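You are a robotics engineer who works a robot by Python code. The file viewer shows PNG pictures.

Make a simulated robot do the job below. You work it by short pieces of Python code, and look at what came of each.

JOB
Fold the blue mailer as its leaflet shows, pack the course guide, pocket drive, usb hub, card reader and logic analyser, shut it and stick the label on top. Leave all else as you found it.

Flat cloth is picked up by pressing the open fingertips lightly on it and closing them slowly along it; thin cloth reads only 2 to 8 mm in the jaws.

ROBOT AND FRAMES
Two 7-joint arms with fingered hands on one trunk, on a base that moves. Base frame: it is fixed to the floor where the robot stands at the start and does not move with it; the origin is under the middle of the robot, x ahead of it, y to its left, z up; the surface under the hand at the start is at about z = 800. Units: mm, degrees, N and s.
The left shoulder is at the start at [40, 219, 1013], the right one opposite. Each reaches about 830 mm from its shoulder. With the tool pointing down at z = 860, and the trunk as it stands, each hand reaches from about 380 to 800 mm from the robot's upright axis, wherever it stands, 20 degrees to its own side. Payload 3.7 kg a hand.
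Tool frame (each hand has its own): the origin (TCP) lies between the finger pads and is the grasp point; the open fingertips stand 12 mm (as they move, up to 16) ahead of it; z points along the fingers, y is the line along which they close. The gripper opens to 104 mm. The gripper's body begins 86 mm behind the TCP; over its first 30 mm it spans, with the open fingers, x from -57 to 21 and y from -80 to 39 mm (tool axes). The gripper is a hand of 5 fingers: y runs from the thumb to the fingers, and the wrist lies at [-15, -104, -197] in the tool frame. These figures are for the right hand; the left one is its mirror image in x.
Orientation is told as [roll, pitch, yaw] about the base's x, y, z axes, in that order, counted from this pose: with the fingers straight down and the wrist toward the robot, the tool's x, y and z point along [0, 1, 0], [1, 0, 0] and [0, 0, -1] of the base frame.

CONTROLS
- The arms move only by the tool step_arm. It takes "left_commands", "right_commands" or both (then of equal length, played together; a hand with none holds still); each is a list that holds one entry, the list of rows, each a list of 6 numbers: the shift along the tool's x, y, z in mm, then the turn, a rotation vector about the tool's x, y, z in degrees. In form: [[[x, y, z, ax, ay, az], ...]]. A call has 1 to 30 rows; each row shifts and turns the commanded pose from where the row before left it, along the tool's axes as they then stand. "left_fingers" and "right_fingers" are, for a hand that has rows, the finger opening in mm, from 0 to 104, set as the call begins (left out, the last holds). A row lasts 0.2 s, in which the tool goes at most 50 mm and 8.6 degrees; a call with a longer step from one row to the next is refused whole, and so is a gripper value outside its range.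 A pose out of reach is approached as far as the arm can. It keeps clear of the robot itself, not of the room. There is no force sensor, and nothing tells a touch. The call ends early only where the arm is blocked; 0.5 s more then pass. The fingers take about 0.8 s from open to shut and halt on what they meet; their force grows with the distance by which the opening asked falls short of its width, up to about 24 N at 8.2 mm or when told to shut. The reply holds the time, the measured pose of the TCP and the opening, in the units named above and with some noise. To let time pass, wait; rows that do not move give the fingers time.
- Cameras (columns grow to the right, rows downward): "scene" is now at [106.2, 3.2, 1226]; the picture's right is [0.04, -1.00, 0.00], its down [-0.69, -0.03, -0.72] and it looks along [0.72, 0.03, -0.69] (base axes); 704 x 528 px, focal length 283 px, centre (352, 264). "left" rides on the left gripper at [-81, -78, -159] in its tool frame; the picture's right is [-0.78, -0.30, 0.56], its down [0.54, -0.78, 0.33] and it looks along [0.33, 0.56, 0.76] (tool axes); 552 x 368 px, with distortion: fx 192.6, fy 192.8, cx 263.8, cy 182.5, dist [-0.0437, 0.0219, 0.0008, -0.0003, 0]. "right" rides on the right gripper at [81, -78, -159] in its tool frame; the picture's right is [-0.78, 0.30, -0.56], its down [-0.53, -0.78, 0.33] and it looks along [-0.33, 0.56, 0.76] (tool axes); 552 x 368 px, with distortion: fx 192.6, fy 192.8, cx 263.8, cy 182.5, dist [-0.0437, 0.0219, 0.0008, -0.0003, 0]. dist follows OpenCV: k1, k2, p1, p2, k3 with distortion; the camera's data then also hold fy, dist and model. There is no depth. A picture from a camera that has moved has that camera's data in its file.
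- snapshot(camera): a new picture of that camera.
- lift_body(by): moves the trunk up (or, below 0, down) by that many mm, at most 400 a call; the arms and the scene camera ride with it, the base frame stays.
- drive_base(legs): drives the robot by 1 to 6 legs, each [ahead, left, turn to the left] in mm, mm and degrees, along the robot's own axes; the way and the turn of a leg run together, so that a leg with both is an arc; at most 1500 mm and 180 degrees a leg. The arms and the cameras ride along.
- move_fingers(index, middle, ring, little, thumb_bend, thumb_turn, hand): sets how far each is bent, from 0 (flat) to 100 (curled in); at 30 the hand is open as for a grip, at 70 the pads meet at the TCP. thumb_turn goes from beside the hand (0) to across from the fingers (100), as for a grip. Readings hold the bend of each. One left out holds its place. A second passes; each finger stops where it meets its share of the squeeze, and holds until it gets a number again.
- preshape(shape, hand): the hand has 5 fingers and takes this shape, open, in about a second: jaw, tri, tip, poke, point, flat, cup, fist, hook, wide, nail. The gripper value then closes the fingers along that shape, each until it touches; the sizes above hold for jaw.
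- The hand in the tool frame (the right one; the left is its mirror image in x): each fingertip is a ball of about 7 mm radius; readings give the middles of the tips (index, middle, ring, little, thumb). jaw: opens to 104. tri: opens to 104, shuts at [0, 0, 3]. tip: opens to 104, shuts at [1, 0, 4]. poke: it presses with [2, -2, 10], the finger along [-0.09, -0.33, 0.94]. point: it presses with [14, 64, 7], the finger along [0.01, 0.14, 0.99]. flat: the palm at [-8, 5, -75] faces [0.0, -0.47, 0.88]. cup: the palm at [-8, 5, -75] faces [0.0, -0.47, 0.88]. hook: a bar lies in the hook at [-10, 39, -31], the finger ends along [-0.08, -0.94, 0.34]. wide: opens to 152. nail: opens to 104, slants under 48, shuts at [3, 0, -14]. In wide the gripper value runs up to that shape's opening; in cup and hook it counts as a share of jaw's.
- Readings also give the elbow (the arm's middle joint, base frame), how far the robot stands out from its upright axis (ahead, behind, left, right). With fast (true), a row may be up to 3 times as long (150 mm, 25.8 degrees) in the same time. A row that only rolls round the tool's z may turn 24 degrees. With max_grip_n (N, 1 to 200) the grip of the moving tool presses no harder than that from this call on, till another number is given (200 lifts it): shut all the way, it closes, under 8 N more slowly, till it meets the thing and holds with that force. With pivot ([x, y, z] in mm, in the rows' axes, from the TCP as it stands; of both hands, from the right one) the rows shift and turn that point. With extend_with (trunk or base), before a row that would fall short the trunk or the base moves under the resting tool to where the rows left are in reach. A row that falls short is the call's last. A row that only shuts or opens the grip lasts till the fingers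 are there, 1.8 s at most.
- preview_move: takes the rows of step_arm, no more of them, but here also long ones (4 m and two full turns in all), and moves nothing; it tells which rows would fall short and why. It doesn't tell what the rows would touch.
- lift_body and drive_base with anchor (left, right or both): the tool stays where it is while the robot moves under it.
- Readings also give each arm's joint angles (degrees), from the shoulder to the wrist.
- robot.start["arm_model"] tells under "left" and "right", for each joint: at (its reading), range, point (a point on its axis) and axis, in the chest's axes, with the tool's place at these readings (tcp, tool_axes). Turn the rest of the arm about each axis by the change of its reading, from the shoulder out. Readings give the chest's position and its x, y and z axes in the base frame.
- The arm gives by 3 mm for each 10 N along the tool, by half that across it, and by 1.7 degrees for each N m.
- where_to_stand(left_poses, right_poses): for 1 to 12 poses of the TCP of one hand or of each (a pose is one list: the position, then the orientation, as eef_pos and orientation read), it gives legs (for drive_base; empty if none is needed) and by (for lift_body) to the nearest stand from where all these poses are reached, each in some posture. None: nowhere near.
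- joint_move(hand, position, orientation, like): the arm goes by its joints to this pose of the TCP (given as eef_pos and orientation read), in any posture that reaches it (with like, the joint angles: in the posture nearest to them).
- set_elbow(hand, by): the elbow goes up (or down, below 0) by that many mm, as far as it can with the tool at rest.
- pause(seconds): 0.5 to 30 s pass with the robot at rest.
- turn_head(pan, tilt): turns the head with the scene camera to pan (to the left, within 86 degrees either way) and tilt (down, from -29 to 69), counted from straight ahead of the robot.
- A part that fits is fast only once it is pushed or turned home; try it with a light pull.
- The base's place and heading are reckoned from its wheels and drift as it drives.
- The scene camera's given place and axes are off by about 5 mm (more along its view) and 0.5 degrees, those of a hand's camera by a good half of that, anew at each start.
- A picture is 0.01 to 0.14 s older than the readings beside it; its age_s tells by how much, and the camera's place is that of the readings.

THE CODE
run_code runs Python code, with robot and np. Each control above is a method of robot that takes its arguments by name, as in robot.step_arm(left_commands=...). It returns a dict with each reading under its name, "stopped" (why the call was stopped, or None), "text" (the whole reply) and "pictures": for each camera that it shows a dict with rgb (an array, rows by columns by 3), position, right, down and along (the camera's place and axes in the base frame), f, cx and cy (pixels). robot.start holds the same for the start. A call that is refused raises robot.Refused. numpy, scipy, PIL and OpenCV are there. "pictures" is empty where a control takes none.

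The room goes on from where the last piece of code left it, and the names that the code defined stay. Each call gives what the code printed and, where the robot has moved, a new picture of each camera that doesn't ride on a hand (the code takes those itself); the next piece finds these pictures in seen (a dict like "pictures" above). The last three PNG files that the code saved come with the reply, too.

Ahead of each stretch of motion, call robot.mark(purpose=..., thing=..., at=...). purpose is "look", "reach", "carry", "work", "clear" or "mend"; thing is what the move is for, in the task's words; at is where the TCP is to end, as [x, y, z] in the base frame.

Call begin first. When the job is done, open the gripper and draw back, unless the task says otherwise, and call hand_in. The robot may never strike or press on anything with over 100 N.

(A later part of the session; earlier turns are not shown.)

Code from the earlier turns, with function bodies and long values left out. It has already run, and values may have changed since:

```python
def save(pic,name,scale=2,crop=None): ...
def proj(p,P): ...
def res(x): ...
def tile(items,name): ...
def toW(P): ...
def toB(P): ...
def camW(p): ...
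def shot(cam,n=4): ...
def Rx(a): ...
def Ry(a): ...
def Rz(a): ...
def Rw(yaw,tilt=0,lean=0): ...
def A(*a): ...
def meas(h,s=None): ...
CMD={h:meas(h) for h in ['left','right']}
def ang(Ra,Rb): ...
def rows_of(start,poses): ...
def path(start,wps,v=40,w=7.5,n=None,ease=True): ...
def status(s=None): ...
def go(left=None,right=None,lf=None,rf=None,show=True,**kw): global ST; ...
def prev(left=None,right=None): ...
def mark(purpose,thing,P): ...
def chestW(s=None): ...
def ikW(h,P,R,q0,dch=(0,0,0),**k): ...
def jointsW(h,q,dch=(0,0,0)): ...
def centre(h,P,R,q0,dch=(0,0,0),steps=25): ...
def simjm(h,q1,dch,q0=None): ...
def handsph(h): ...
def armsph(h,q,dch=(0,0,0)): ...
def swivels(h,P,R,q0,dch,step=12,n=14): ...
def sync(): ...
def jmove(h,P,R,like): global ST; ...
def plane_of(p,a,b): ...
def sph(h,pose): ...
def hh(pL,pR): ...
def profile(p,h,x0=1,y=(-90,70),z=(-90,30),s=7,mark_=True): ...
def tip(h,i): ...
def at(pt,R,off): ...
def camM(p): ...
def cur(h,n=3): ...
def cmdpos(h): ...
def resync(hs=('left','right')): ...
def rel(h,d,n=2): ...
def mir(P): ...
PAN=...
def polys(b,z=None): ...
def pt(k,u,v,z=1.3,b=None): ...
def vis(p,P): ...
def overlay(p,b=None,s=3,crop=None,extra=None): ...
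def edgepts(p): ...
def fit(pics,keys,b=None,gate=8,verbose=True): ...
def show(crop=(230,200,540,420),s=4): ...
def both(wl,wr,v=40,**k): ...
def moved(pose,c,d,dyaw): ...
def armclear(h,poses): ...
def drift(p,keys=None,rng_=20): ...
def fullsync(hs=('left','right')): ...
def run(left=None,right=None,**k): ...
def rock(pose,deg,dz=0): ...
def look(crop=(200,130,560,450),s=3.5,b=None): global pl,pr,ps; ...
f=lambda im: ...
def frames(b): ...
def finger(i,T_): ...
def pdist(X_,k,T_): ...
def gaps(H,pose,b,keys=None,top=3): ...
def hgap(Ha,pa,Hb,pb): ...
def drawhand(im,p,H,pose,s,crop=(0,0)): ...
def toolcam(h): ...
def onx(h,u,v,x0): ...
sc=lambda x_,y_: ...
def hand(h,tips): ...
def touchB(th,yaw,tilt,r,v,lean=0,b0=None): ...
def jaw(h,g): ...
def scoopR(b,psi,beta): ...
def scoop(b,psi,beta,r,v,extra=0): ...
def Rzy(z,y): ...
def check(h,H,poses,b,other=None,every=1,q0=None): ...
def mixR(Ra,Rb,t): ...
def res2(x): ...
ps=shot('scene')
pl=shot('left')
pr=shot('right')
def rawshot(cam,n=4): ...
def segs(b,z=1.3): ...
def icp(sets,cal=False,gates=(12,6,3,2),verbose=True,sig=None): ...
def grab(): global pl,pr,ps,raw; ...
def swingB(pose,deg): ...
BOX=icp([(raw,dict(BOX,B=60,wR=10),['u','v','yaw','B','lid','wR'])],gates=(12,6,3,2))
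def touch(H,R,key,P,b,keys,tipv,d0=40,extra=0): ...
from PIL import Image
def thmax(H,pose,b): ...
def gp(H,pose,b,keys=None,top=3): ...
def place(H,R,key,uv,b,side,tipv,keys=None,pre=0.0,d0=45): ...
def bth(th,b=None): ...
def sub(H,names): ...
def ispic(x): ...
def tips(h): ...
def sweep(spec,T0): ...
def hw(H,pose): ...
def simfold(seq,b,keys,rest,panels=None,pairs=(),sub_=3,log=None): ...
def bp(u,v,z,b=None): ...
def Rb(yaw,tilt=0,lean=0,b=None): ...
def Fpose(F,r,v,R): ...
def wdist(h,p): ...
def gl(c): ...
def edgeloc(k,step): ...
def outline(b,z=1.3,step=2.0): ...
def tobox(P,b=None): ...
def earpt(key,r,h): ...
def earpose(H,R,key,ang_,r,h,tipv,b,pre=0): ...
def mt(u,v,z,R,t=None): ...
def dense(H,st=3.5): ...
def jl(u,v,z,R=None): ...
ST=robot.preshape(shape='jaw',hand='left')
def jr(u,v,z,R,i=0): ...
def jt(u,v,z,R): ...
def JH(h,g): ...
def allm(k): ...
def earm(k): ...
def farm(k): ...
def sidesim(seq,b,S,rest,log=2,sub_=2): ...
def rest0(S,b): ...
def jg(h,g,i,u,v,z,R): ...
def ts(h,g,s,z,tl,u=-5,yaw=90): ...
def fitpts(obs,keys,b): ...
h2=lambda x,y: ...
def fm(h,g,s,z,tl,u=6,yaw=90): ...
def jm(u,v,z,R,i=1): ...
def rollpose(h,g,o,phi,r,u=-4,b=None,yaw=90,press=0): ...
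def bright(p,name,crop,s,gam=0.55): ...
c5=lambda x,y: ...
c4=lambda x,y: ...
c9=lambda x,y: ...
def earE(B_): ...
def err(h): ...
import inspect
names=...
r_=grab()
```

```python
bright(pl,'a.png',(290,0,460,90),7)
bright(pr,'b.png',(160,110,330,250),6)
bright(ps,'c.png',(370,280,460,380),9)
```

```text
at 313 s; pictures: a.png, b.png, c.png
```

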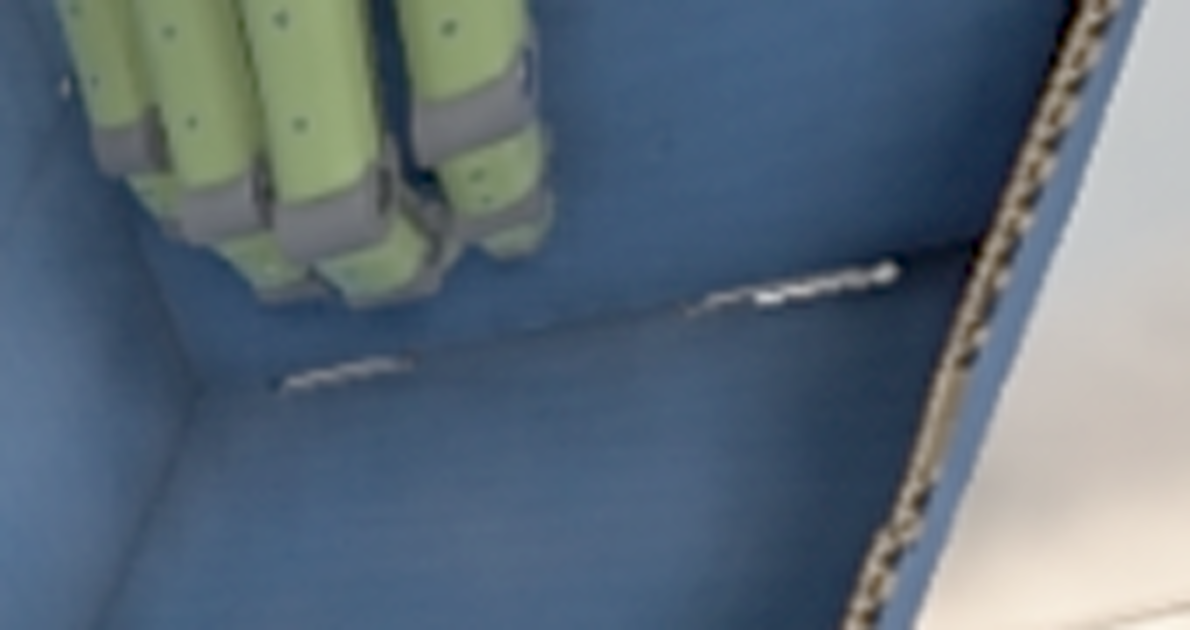

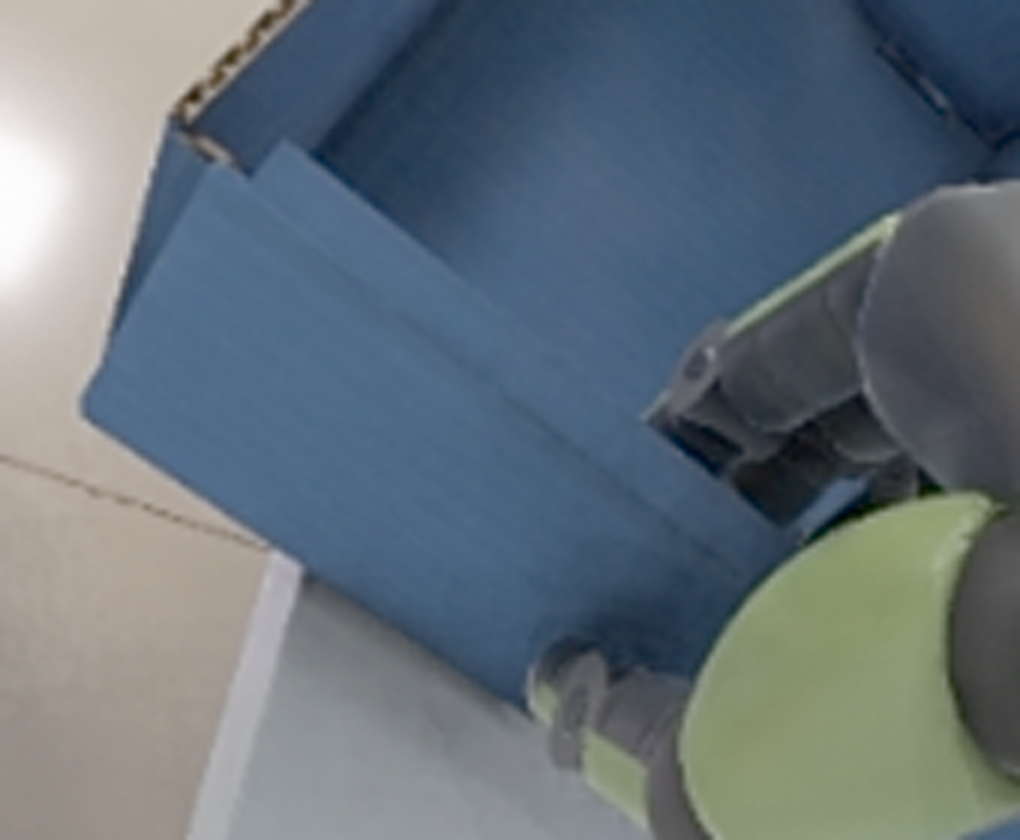

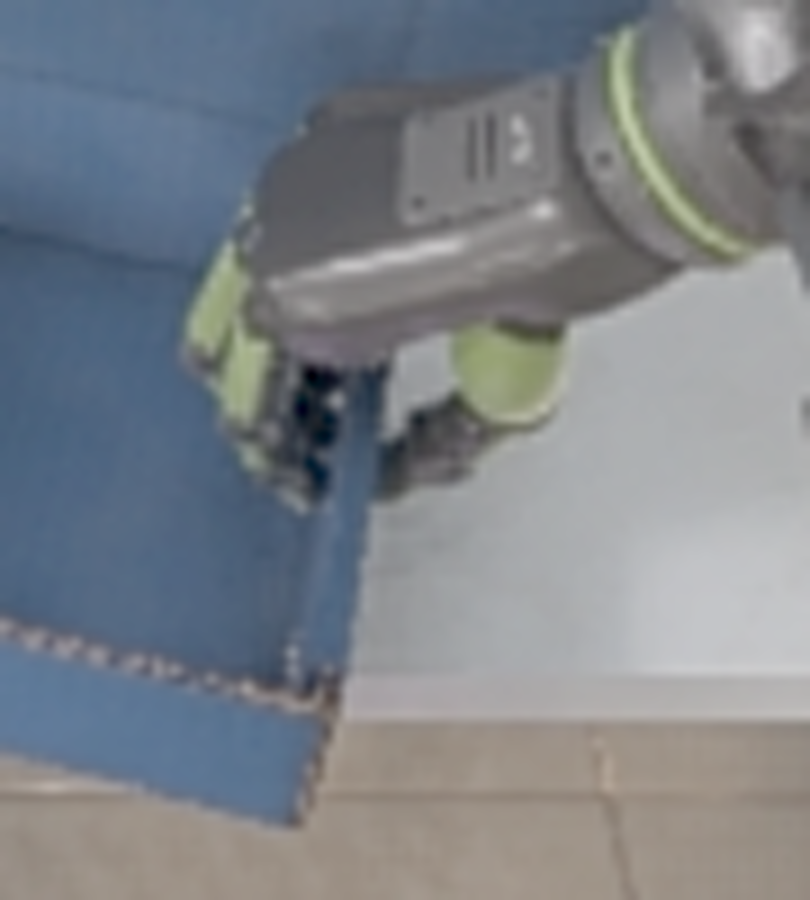

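```python
print(ST.get('text','')[:1500] if isinstance(ST,dict) else '')
for sR,iR in [(90,90),(60,120),(45,135)]:
    b=dict(BOX,sR=sR,iR=iR)
    print(sR)
    for nm,k,u,v,z in [('o top out','oR',-83,-203.5,-1.3),('s0 out','sR',-79,-203.5,-1.3),('s1 out','sR',-79,-209.5,-1.3),('i0 out','iR',-79,-209.5,-1.3),('o bot','oR',-83,-125.5,-1.3),('F top','F',-159,-122.5,0)]:
        for zz in ([z] if z==0 else [z,0]):
            P=pt(k,u,v,zz+1.3,b)
            print('  ',nm,zz,np.round(P,1),np.round(proj(pr,P),1).tolist(),np.round(proj(ps,P),1).tolist())
bright(pr,'b.png',(175,118,235,165),18)
bright(pl,'a.png',(215,270,330,368),9)
```

```text
time_s: 313.1
left_eef_pos: [209.8, 225.7, 874.8]
left_orientation: [-0.2, -0.3, -49.2]
left_finger_gap: 103.0
left_shape: jaw
left_bend: [30.0, 30.0, 30.0, 31.0, 30.0, 97.0]
left_fingertips: [[-7.0, 58.1, 3.0], [11.3, 57.9, 3.7], [27.7, 59.7, 0.0], [42.9, 56.5, -18.8], [-0.3, -59.1, 2.3]]
left_joint angles: [70.2, 42.4, -88.9, 84.7, 87.6, -40.4, -18.3]
left_elbow: [-90.7, 472.7, 1147.6]
right_eef_pos: [176.9, -59.8, 838.3]
right_orientation: [0.0, 0.6, 85.1]
right_finger_gap: 13.1
right_shape: jaw
right_bend: [70.0, 70.0, 68.0, 68.0, 65.0, 100.0]
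right_fingertips: [[6.2, 9.8, 2.6], [-11.0, 9.1, 2.8], [-27.8, 9.3, 0.2], [-42.8, 12.7, -12.3], [1.1, -8.7, 0.9]]
right_joint angles: [73.8, 44.1, -102.0, 87.9, -72.0, 37.9, 130.1]
right_elbow: [4.8, -368.9, 1156.8]
right joints allow a turn about the tool's z of: [10.0, -330.0]
trunk travel left (down, up): [-468.0, 3.0]
robot x, y, heading: [-314.8, 24.2, 6.6]
stands out: [618.0, 291.0, 485.0, 498.0]
chest position: [-306.7, 22.0, 1229.0]
chest axes: [[0.993, 0.118, -0.0027], [-0.118, 0.993, -0.0003], [0.0027, 0.0006, 1.0]]
head pan, tilt: [0.1, 44.9]
90
   o top out -1.3 [-270.6  -54.2   77.3] [[194.4, 136.9]] [[406.4, 356.8]]
   o top out 0 [-270.2  -53.    77.3] [[195.5, 135.8]] [[405.8, 356.6]]
   s0 out -1.3 [-266.4  -54.1   78.6] [[201.0, 138.6]] [[406.2, 354.6]]
   s0 out 0 [-266.4  -54.1   77.3] [[200.4, 139.6]] [[406.1, 354.9]]
   s1 out -1.3 [-264.7  -48.3   78.6] [[205.6, 133.4]] [[403.3, 353.8]]
   s1 out 0 [-264.7  -48.3   77.3] [[205.0, 134.3]] [[403.3, 354.1]]
   i0 out -1.3 [-264.4  -47.    77.3] [[206.0, 133.3]] [[402.7, 354.0]]
   i0 out 0 [-264.7  -48.3   77.3] [[205.0, 134.3]] [[403.3, 354.1]]
   o bot -1.3 [-270.6  -54.2   -0.7] [[172.8, 177.1]] [[401.7, 372.6]]
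   o bot 0 [-270.2  -53.    -0.7] [[173.6, 176.2]] [[401.1, 372.4]]
   F top 0 [-275.2  -48.4   76. ] [[190.0, 128.4]] [[403.9, 359.1]]
60
   o top out -1.3 [-270.6  -54.2   77.3] [[194.4, 136.9]] [[406.4, 356.8]]
   o top out 0 [-270.2  -53.    77.3] [[195.5, 135.8]] [[405.8, 356.6]]
   s0 out -1.3 [-266.6  -54.7   78.4] [[200.4, 139.3]] [[406.5, 354.7]]
   s0 out 0 [-266.4  -54.1   77.3] [[200.4, 139.6]] [[406.1, 354.9]]
   s1 out -1.3 [-265.1  -49.7   81.4] [[205.8, 132.5]] [[404.2, 353.4]]
   s1 out 0 [-265.   -49.1   80.3] [[205.8, 132.8]] [[403.8, 353.6]]
   i0 out -1.3 [-264.6  -47.8   80.3] [[206.8, 131.7]] [[403.2, 353.4]]
   i0 out 0 [-265.   -49.1   80.3] [[205.8, 132.8]] [[403.8, 353.6]]
   o bot -1.3 [-270.6  -54.2   -0.7] [[172.8, 177.1]] [[401.7, 372.6]]
   o bot 0 [-270.2  -53.    -0.7] [[173.6, 176.2]] [[401.1, 372.4]]
   F top 0 [-275.2  -48.4   76. ] [[190.0, 128.4]] [[403.9, 359.1]]
45
   o top out -1.3 [-270.6  -54.2   77.3] [[194.4, 136.9]] [[406.4, 356.8]]
   o top out 0 [-270.2  -53.    77.3] [[195.5, 135.8]] [[405.8, 356.6]]
   s0 out -1.3 [-266.6  -54.9   78.2] [[200.1, 139.7]] [[406.6, 354.8]]
   s0 out 0 [-266.4  -54.1   77.3] [[200.4, 139.6]] [[406.1, 354.9]]
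   s1 out -1.3 [-265.5  -50.9   82.5] [[205.4, 132.7]] [[404.9, 353.3]]
   s1 out 0 [-265.2  -50.    81.5] [[205.7, 132.7]] [[404.4, 353.4]]
   i0 out -1.3 [-264.9  -48.7   81.5] [[206.7, 131.5]] [[403.7, 353.2]]
   i0 out 0 [-265.2  -50.    81.5] [[205.7, 132.7]] [[404.4, 353.4]]
   o bot -1.3 [-270.6  -54.2   -0.7] [[172.8, 177.1]] [[401.7, 372.6]]
   o bot 0 [-270.2  -53.    -0.7] [[173.6, 176.2]] [[401.1, 372.4]]
   F top 0 [-275.2  -48.4   76. ] [[190.0, 128.4]] [[403.9, 359.1]]
at 313 s; pictures: b.png, a.png
```

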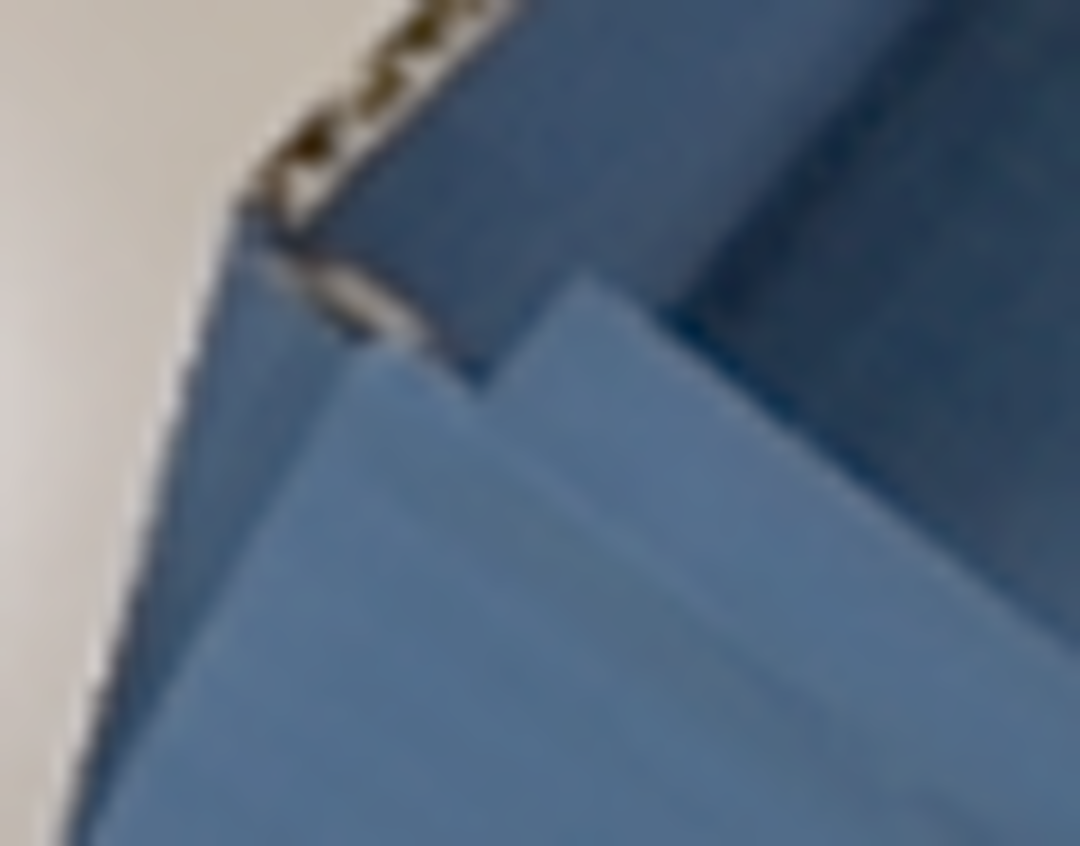

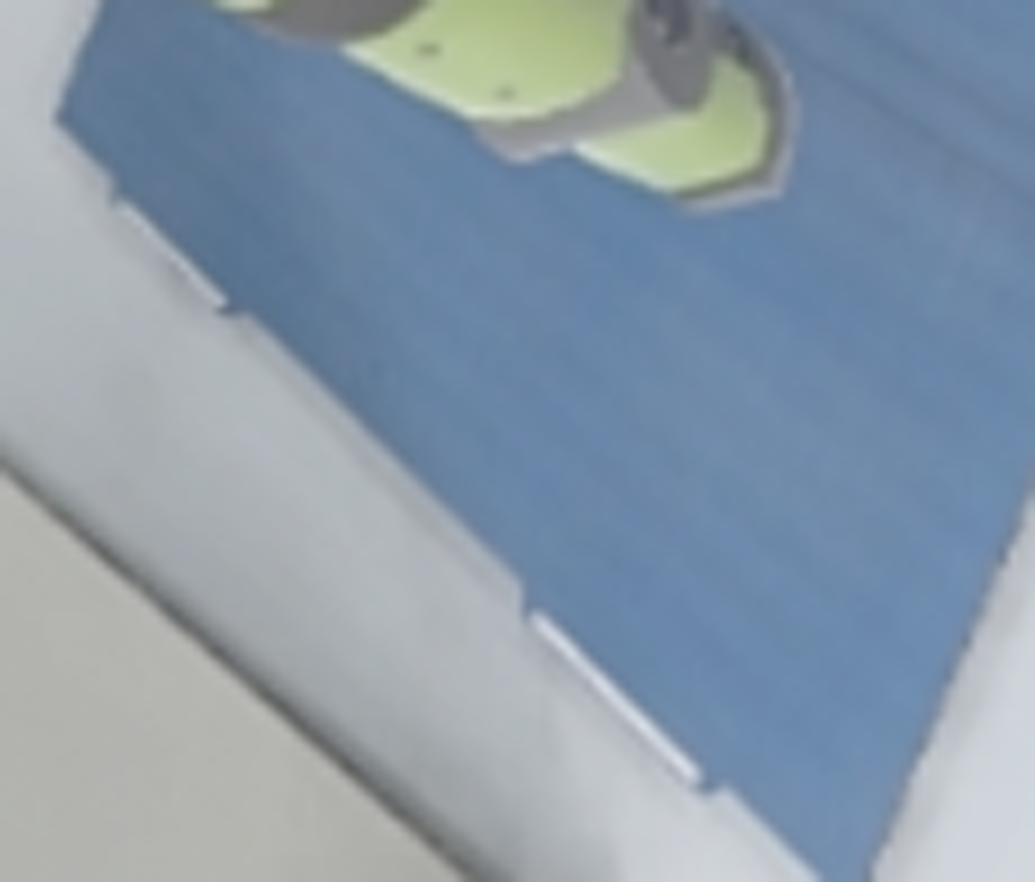

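```python
BOX['sR']=68; BOX['iR']=112
HR=JH('right',5); pR=meas('right')
HL=JH('left',104)
print(tobox(pR[0]))
for yw,tl,u in [(-30,12,-42),(-20,12,-42),(-40,12,-45),(-30,20,-42),(-30,5,-45),(-15,10,-45)]:
    P,R=jg('left',104,1,u,-117.5,81+7,Rb(yw,tl))
    q,e=ikW('left',P,R,np.array(ST['left_joint angles']))
    T=[np.round(tobox(P+R@t),0).tolist() for t in jaw('left',104)]
    print(yw,tl,u,np.round(P),'gapR',hgap(HL,(P,R),HR,pR),'q',np.round(q),e,'\n   ',gp(HL,(P,R),BOX),T, 'cam',np.round(tobox(P+R@A(-81,-78,-159))))
print('Rcam',np.round(tobox(pR[0]+pR[1]@A(81,-78,-159))))
```

```text
[   3.88 -125.88   37.3 ]
-30 12 -42 [-277.  -22.   80.] gapR (7, 'ring2', 'palm') q [ 52.  23. -87. 115.  16. -60.  54.] 0.01005644203368393 
    [(0.3, 'iR', 'middle3', (-42, -201, -1)), (0.3, 'sR', 'middle3', (-42, -215, -6)), (4.9, 'oR', 'middle3', (-42, -214, 9))] [[-51.0, -132.0, 89.0], [-42.0, -118.0, 88.0], [-33.0, -103.0, 92.0], [-32.0, -86.0, 110.0], [-149.0, -69.0, 65.0]] cam [-233. -113.  219.]
-20 12 -42 [-282.  -31.   80.] gapR (9, 'ring2', 'palm') q [ 49.  18. -87. 115.   8. -72.  63.] 0.0015674752576245142 
    [(0.3, 'iR', 'middle3', (-42, -201, -1)), (0.3, 'sR', 'middle3', (-42, -215, -6)), (4.9, 'oR', 'middle3', (-42, -214, 9))] [[-48.0, -133.0, 89.0], [-42.0, -118.0, 88.0], [-36.0, -102.0, 92.0], [-37.0, -85.0, 110.0], [-156.0, -88.0, 65.0]] cam [-231. -147.  219.]
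-40 12 -45 [-273.  -13.   80.] gapR (8, 'ring2', 'palm') q [ 56.  27. -88. 113.  26. -49.  42.] 0.10553859546358729 
    [(0.3, 'iR', 'middle3', (-45, -201, -1)), (0.3, 'sR', 'middle3', (-45, -215, -6)), (4.2, 'oR', 'index3', (-56, -215, -4))] [[-56.0, -130.0, 89.0], [-45.0, -118.0, 88.0], [-34.0, -105.0, 92.0], [-30.0, -89.0, 110.0], [-142.0, -51.0, 65.0]] cam [-233.  -80.  219.]
-30 20 -42 [-276.  -23.   72.] gapR (10, 'ring2', 'palm') q [ 41.  25. -82. 115.   3. -53.  51.] 0.11900090676742078 
    [(0.3, 'iR', 'middle3', (-42, -201, -1)), (0.3, 'sR', 'middle3', (-42, -215, -6)), (4.9, 'oR', 'index3', (-51, -215, -5))] [[-51.0, -132.0, 89.0], [-42.0, -118.0, 88.0], [-34.0, -103.0, 92.0], [-34.0, -85.0, 109.0], [-145.0, -71.0, 49.0]] cam [-248. -105.  194.]
-30 5 -45 [-281.  -21.   87.] gapR (8, 'ring2', 'palm') q [ 60.  20. -91. 114.  27. -64.  55.] 0.0052568156963631206 
    [(0.3, 'iR', 'middle3', (-45, -201, -1)), (0.3, 'sR', 'middle3', (-45, -215, -6)), (4.9, 'oR', 'middle3', (-45, -214, 9))] [[-54.0, -132.0, 89.0], [-45.0, -118.0, 88.0], [-36.0, -103.0, 92.0], [-32.0, -88.0, 111.0], [-153.0, -68.0, 80.0]] cam [-221. -122.  238.]
-15 10 -45 [-288.  -35.   82.] gapR (13, 'ring2', 'palm') q [ 51.  14. -88. 115.   8. -79.  68.] 0.003783385156680744 
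    [(0.3, 'iR', 'middle3', (-45, -201, -1)), (0.3, 'sR', 'middle3', (-45, -215, -6)), (4.9, 'oR', 'middle3', (-45, -214, 9))] [[-50.0, -134.0, 89.0], [-45.0, -118.0, 88.0], [-40.0, -101.0, 92.0], [-42.0, -85.0, 110.0], [-161.0, -98.0, 69.0]] cam [-226. -164.  225.]
Rcam [ -71. -208.  197.]
at 313 s; pictures: none, as the robot has not moved
```

```python
Rp=Rb(-30,15)
def pp(dz): return jg('left',104,1,-47,-119.5,81+7+dz,Rp)
P0,R0_=CMD['left']
wps=[(P0+A(-2,2,22),R0_),(P0+A(-30,-10,48),mixR(R0_,Rp,0.1)),((P0+pp(0)[0])/2+A(-25,0,62),mixR(R0_,Rp,0.5)),(pp(35)[0]+A(-5,18,0),mixR(R0_,Rp,0.95)),pp(6)]
L=path(CMD['left'],wps,v=40)
print(len(L))
for p in L: print(np.round(p[0]),gp(HL,p,BOX,top=1),hgap(HL,p,HR,pR)[0])
print(armclear('left',L))
prev(left=L)
```

```text
10
[-124.  202.   92.] [(7.8, 'eBL', 'middle3', (170, 167, 1))] 184
[-148.  192.  118.] [(37.8, 'wL', 'little3', (221, 140, 48))] 173
[-172.  172.  127.] [(47.6, 'F', 'thumb3', (-205, 155, -2))] 152
[-194.  141.  133.] [(45.1, 'F', 'thumb3', (-211, 118, -15))] 122
[-216.  106.  136.] [(51.7, 'F', 'thumb3', (-213, 77, -27))] 90
[-238.   74.  136.] [(58.0, 'F', 'thumb3', (-212, 39, -40))] 62
[-264.   41.  130.] [(61.7, 'F', 'index3', (-218, -70, 39))] 44
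[-283.   10.  120.] [(44.2, 'iR', 'index3', (-66, -159, -15))] 33
[-286.  -14.  101.] [(24.9, 'iR', 'middle3', (-53, -177, -6))] 19
[-282.  -23.   83.] [(6.0, 'iR', 'middle3', (-47, -195, 1))] 12
(array([114., 146., 179., 217., 255., 291., 303., 299., 291., 288.]), array([ 53.,  24., -90., 117.,  11., -59.,  58.]))
every row is in reach
left fingertips at the last pose, as now bent (base frame): [[115.0, -58.0, 895.0], [127.0, -45.0, 894.0], [138.0, -32.0, 899.0], [141.0, -15.0, 916.0], [32.0, 18.0, 866.0]]
at 313 s; pictures: scene
```

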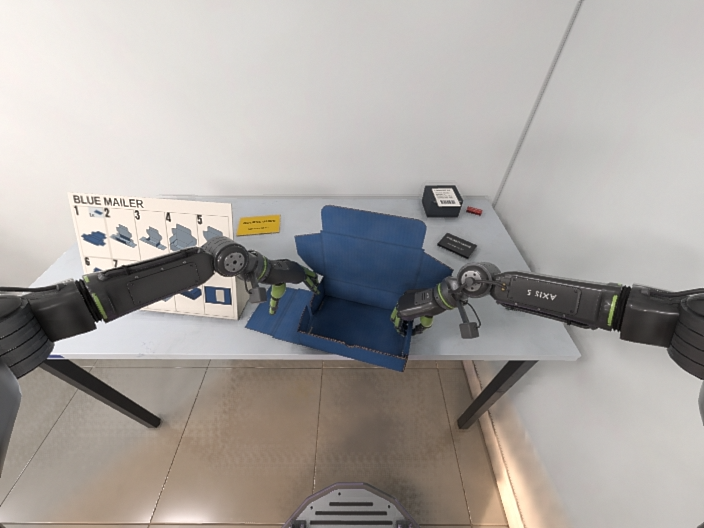

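```python
mark('reach','blue mailer right side wall top',pp(6)[0])
run(left=L)
grab()
bright(pl,'a.png',(150,60,450,280),4)
bright(pr,'b.png',(140,60,340,240),5)
bright(ps,'c.png',(260,190,480,400),5)
```

```text
left P [-282.1  -22.    82.3] err [ 0.2  1.  -0.3] rot err [-0.1 -0.1 -0.1] gap 103.1 jaw elbow [-390.  391.  242.] q [50.5, 23.9, -87.7, 116.7, 10.5, -58.5, 55.8]
    tips(tool) [[-5.6, 57.7, 2.8], [10.8, 58.6, 4.1], [27.7, 59.7, 0.0], [42.9, 56.5, -18.8], [-0.3, -59.1, 2.3]]
    index [-246.9  -66.5   94.7] middle [-234.3  -56.    93.7] thumb [-321.5   18.3   64.6]
right P [-185.7  -77.9   37.5] err [ 0.8 -1.9 -0.1] rot err [-0.4 -0.   0.3] gap 8.8 jaw elbow [-389. -364.  360.] q [73.5, 43.7, -101.8, 87.2, -71.7, 37.9, 129.5]
    tips(tool) [[6.9, 8.7, 2.6], [-11.6, 7.6, 2.0], [-27.1, 7.6, 0.5], [-41.5, 8.2, -12.1], [1.9, -9.6, 1.5]]
    index [-190.7  -68.1   34.8] middle [-172.8  -72.9   35.5] thumb [-189.5  -87.    36.1]
t 316.2 stopped None chest [-659.9   61.4  430.6]
at 316 s; pictures: scene, a.png, b.png, c.png
```

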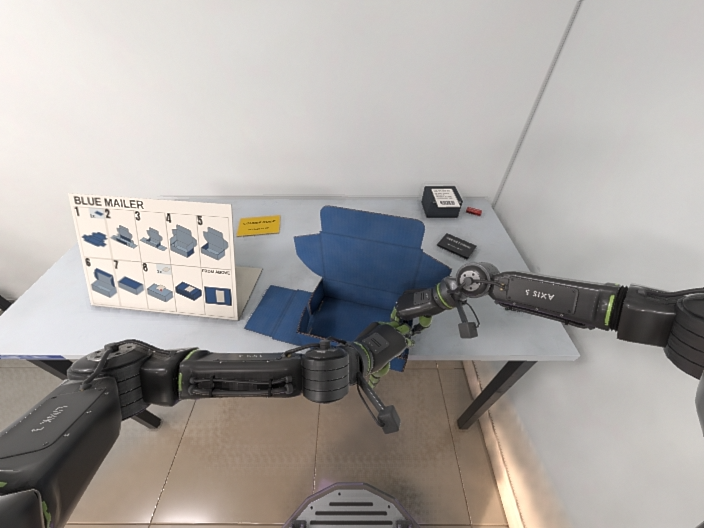

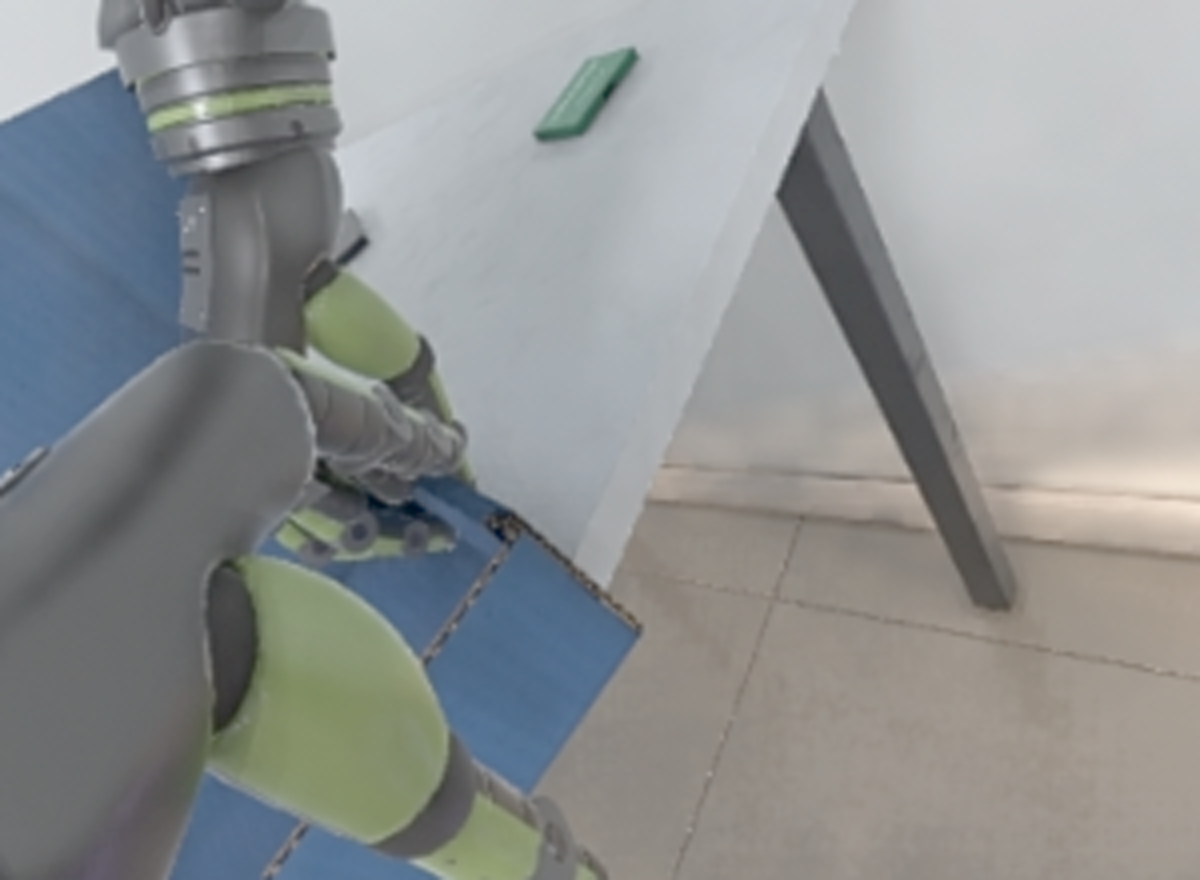

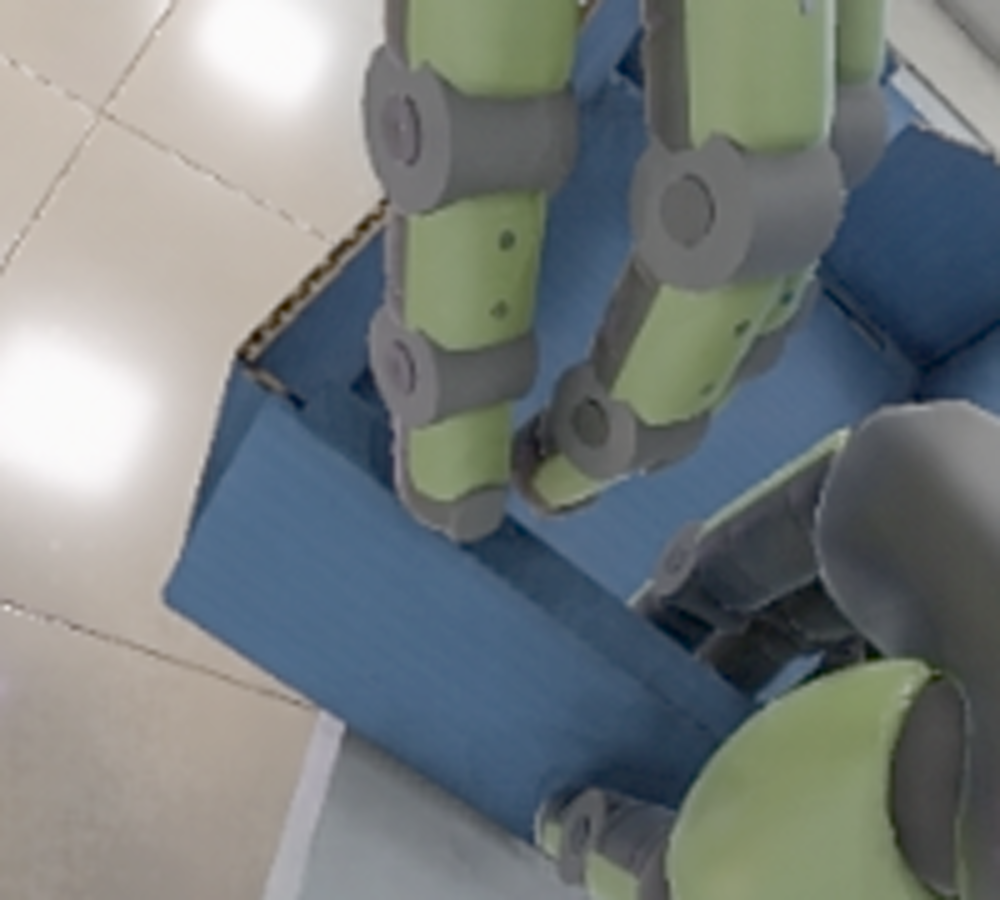

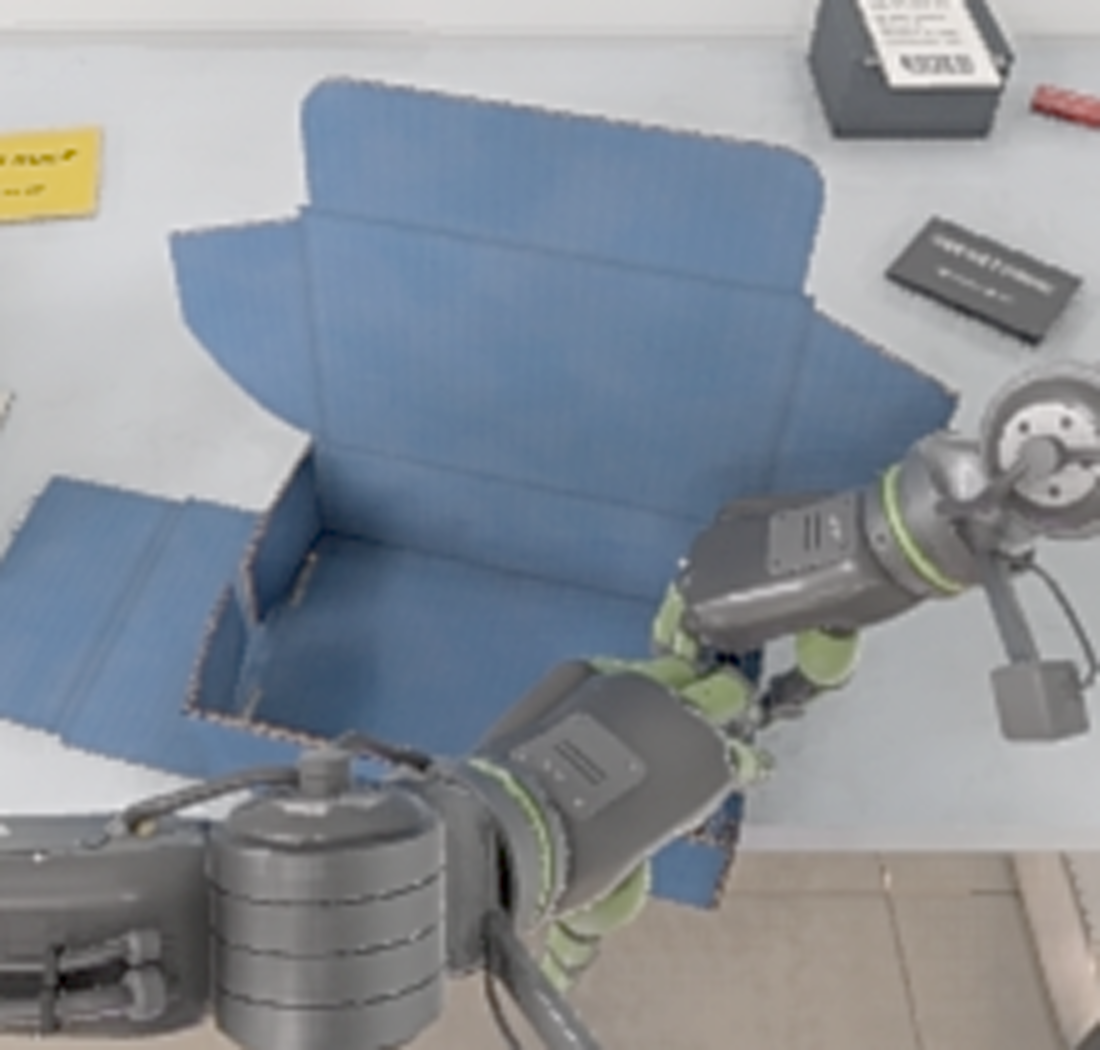

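```python
Tl=tips('left'); print(Tl)
for i in (0,1,2): print(i,np.round(tobox(Tl[i]),1),np.round(proj(pr,Tl[i]),1),np.round(proj(pl,Tl[i]),1))
Image.fromarray(overlay(pr,BOX,6,(160,100,310,220),extra=np.array(Tl))).save('a.png')
Image.fromarray(overlay(pl,BOX,9,(220,150,320,230),extra=np.array(Tl))).save('b.png')
```

```text
[[-246.9  -66.5   94.7]
 [-234.3  -56.    93.7]
 [-222.1  -44.2   98. ]
 [-216.8  -27.9  115.3]
 [-321.5   18.3   64.6]]
0 [ -56.9 -132.1   94.7] [[230.9 155.7]] [[258.4 172.4]]
1 [ -47.6 -118.6   93.7] [[249.9 151.9]] [[248.2 179.9]]
2 [ -39.1 -103.9   98. ] [[269.9 143.8]] [[235.3 185.6]]
at 316 s; pictures: a.png, b.png
```

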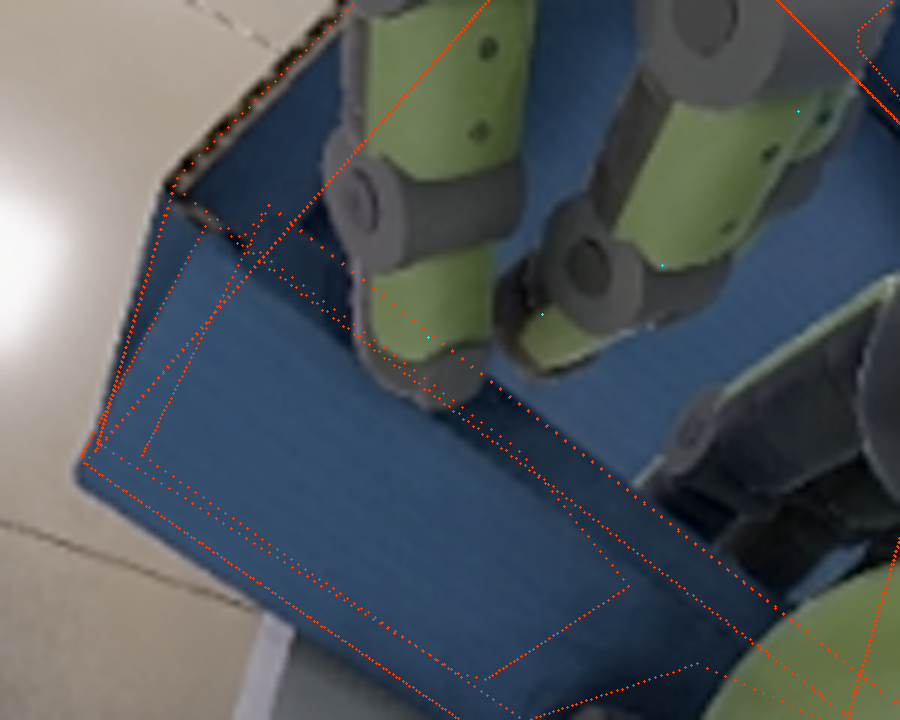

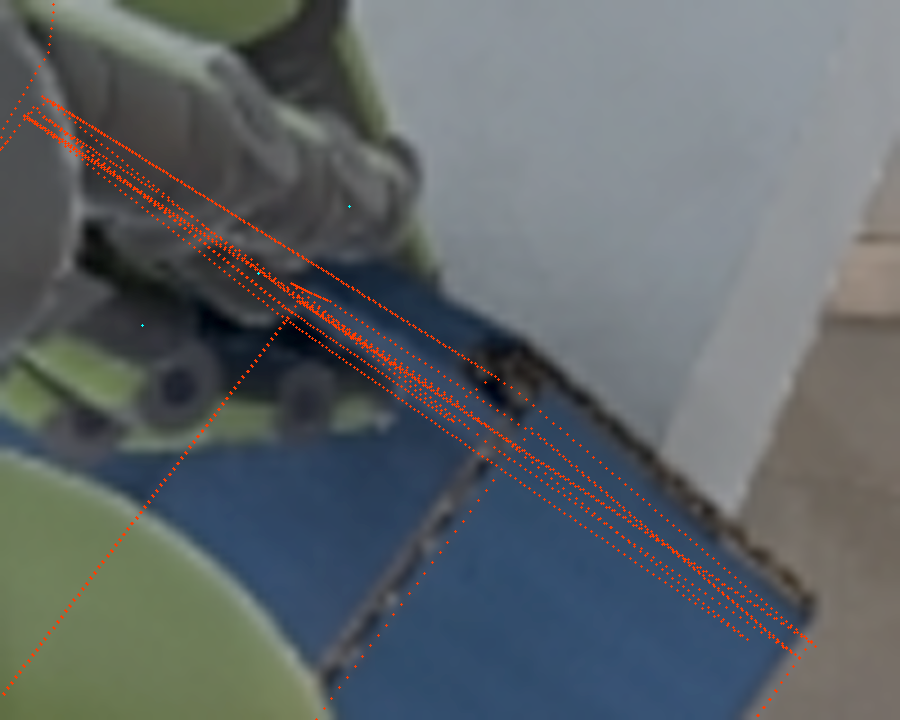

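```python
def pp(dz,v=-122): return jg('left',104,1,-47,v,81+7+dz,Rp)
mark('work','blue mailer right side wall top',pp(-12)[0])
go(left=[pp(1),pp(-4),pp(-8)],show=False)
print(err('left'),tips('left')[:3].tolist(),ST['right_finger_gap'])
if np.linalg.norm(err('left'))<6:
    go(left=[pp(-12)],show=False)
    print(err('left'),tips('left')[:3].tolist(),ST['right_finger_gap'])
status()
grab()
bright(pl,'a.png',(200,140,330,240),9)
bright(pr,'b.png',(160,100,310,220),6)
```

```text
[0.14 1.67 6.01] [[-248.0, -68.1, 88.4], [-234.2, -58.3, 88.4], [-223.2, -45.8, 91.7]] 8.3
left P [-282.8  -23.8   74.6] err [0.1 1.7 6. ] rot err [-1.  -1.2 -0.2] gap 102.7 jaw elbow [-396.  393.  236.] q [48.8, 23.9, -87.9, 115.5, 7.6, -56.6, 56.2]
    tips(tool) [[-5.6, 57.7, 2.8], [11.1, 60.1, 3.6], [27.7, 59.7, 0.0], [42.9, 56.5, -18.8], [-0.3, -59.1, 2.3]]
    index [-248.   -68.1   88.4] middle [-234.2  -58.3   88.4] thumb [-321.8   16.4   55.5]
right P [-186.2  -78.    37.7] err [ 0.3 -2.   0.1] rot err [-0.4 -0.   0.3] gap 8.3 jaw elbow [-389. -365.  359.] q [73.4, 43.6, -101.7, 86.9, -71.5, 38.1, 129.2]
    tips(tool) [[4.9, 7.6, 3.7], [-11.6, 7.6, 2.0], [-26.8, 6.7, 0.4], [-41.5, 8.2, -12.1], [0.1, -9.9, 2.3]]
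    index [-189.4  -69.6   33.9] middle [-173.3  -72.9   35.7] thumb [-188.3  -87.7   35.5]
t 317.2 stopped None chest [-658.6   61.9  431.5]
at 317 s; pictures: scene, a.png, b.png
```

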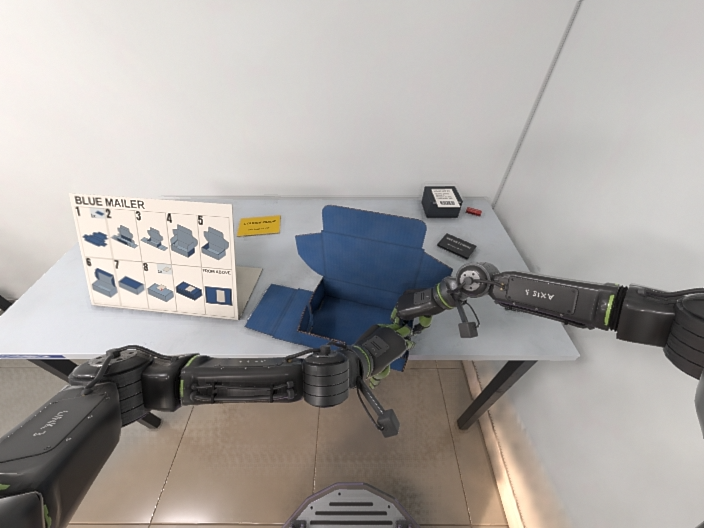

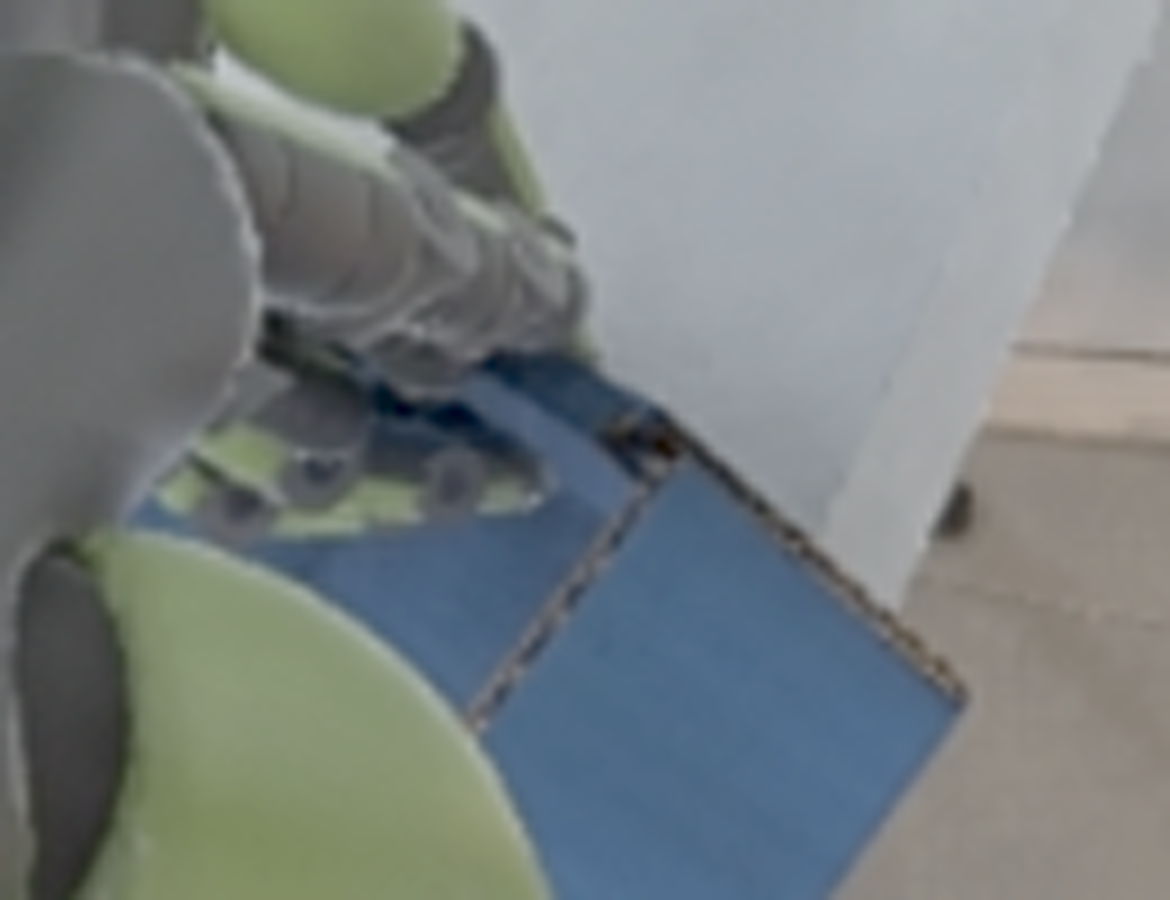

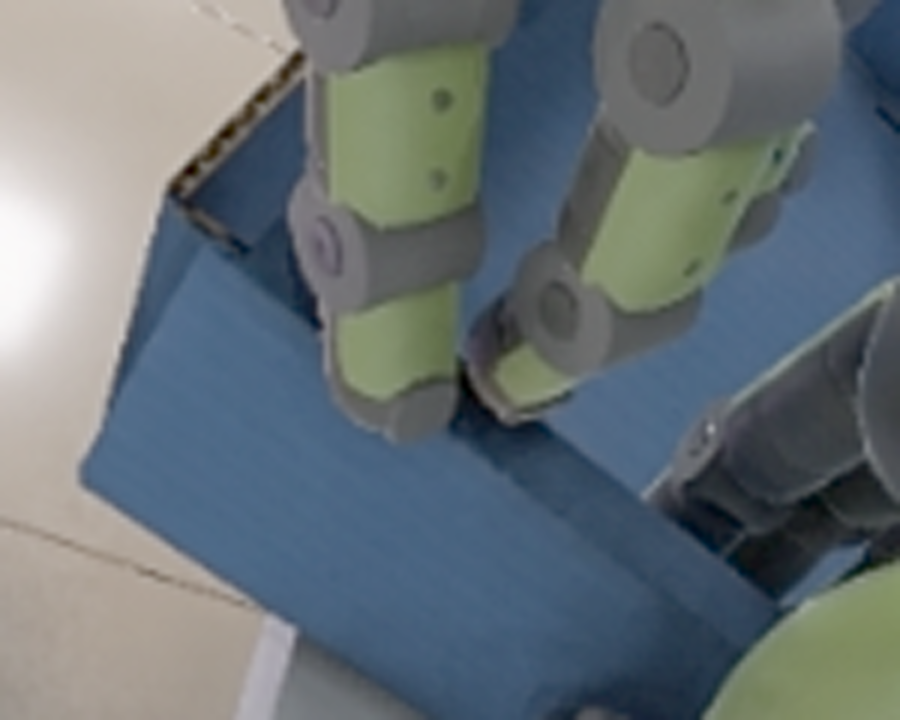

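```python
go(left=[pp(-11),pp(-13.5)],show=False)
print(err('left'),tips('left')[:3].tolist(),ST['right_finger_gap'])
status()
print(ST['text'][-400:])
grab()
bright(pl,'a.png',(200,140,330,240),9)
bright(pr,'b.png',(160,100,310,220),6)
```

```text
[ 0.63 -0.91  9.61] [[-247.5, -70.5, 87.2], [-232.9, -62.4, 88.5], [-222.9, -48.1, 90.7]] 8.4
left P [-282.3  -26.4   72.7] err [ 0.6 -0.9  9.6] rot err [-1.5 -1.9 -0.1] gap 102.9 jaw elbow [-399.  394.  234.] q [47.8, 23.8, -87.9, 115.1, 5.7, -55.8, 56.5]
    tips(tool) [[-5.6, 57.7, 2.8], [10.5, 62.2, 3.0], [27.7, 59.7, 0.0], [42.9, 56.5, -18.8], [-0.3, -59.1, 2.3]]
    index [-247.5  -70.5   87.2] middle [-232.9  -62.4   88.5] thumb [-321.2   13.6   52.8]
right P [-185.7  -76.7   37.5] err [ 0.8 -0.7 -0.1] rot err [-0.5  0.   0.3] gap 8.4 jaw elbow [-389. -365.  359.] q [73.3, 43.6, -101.7, 86.7, -71.4, 38.2, 129.0]
    tips(tool) [[4.9, 7.6, 3.7], [-9.4, 7.0, 1.2], [-26.8, 6.7, 0.4], [-41.5, 8.2, -12.1], [0.0, -11.4, 2.1]]
    index [-189.   -68.3   33.7] middle [-175.1  -71.8   36.3] thumb [-188.   -87.9   35.5]
t 318.1 stopped None chest [-659.1   61.9  431.5]
 86.7, -71.4, 38.2, 129.0]
right_elbow: [10.1, -369.6, 1159.9]
left joints allow a turn about the tool's z of: [60.0, -90.0]
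trunk travel left (down, up): [-468.0, 3.0]
robot x, y, heading: [-314.9, 24.2, 6.6]
stands out: [541.0, 291.0, 386.0, 496.0]
chest position: [-308.6, 21.9, 1232.5]
chest axes: [[0.993, 0.118, -0.0005], [-0.118, 0.993, 0.0], [0.0005, 0.0001, 1.0]]
head pan, tilt: [0.1, 44.9]
at 318 s; pictures: scene, a.png, b.png
```

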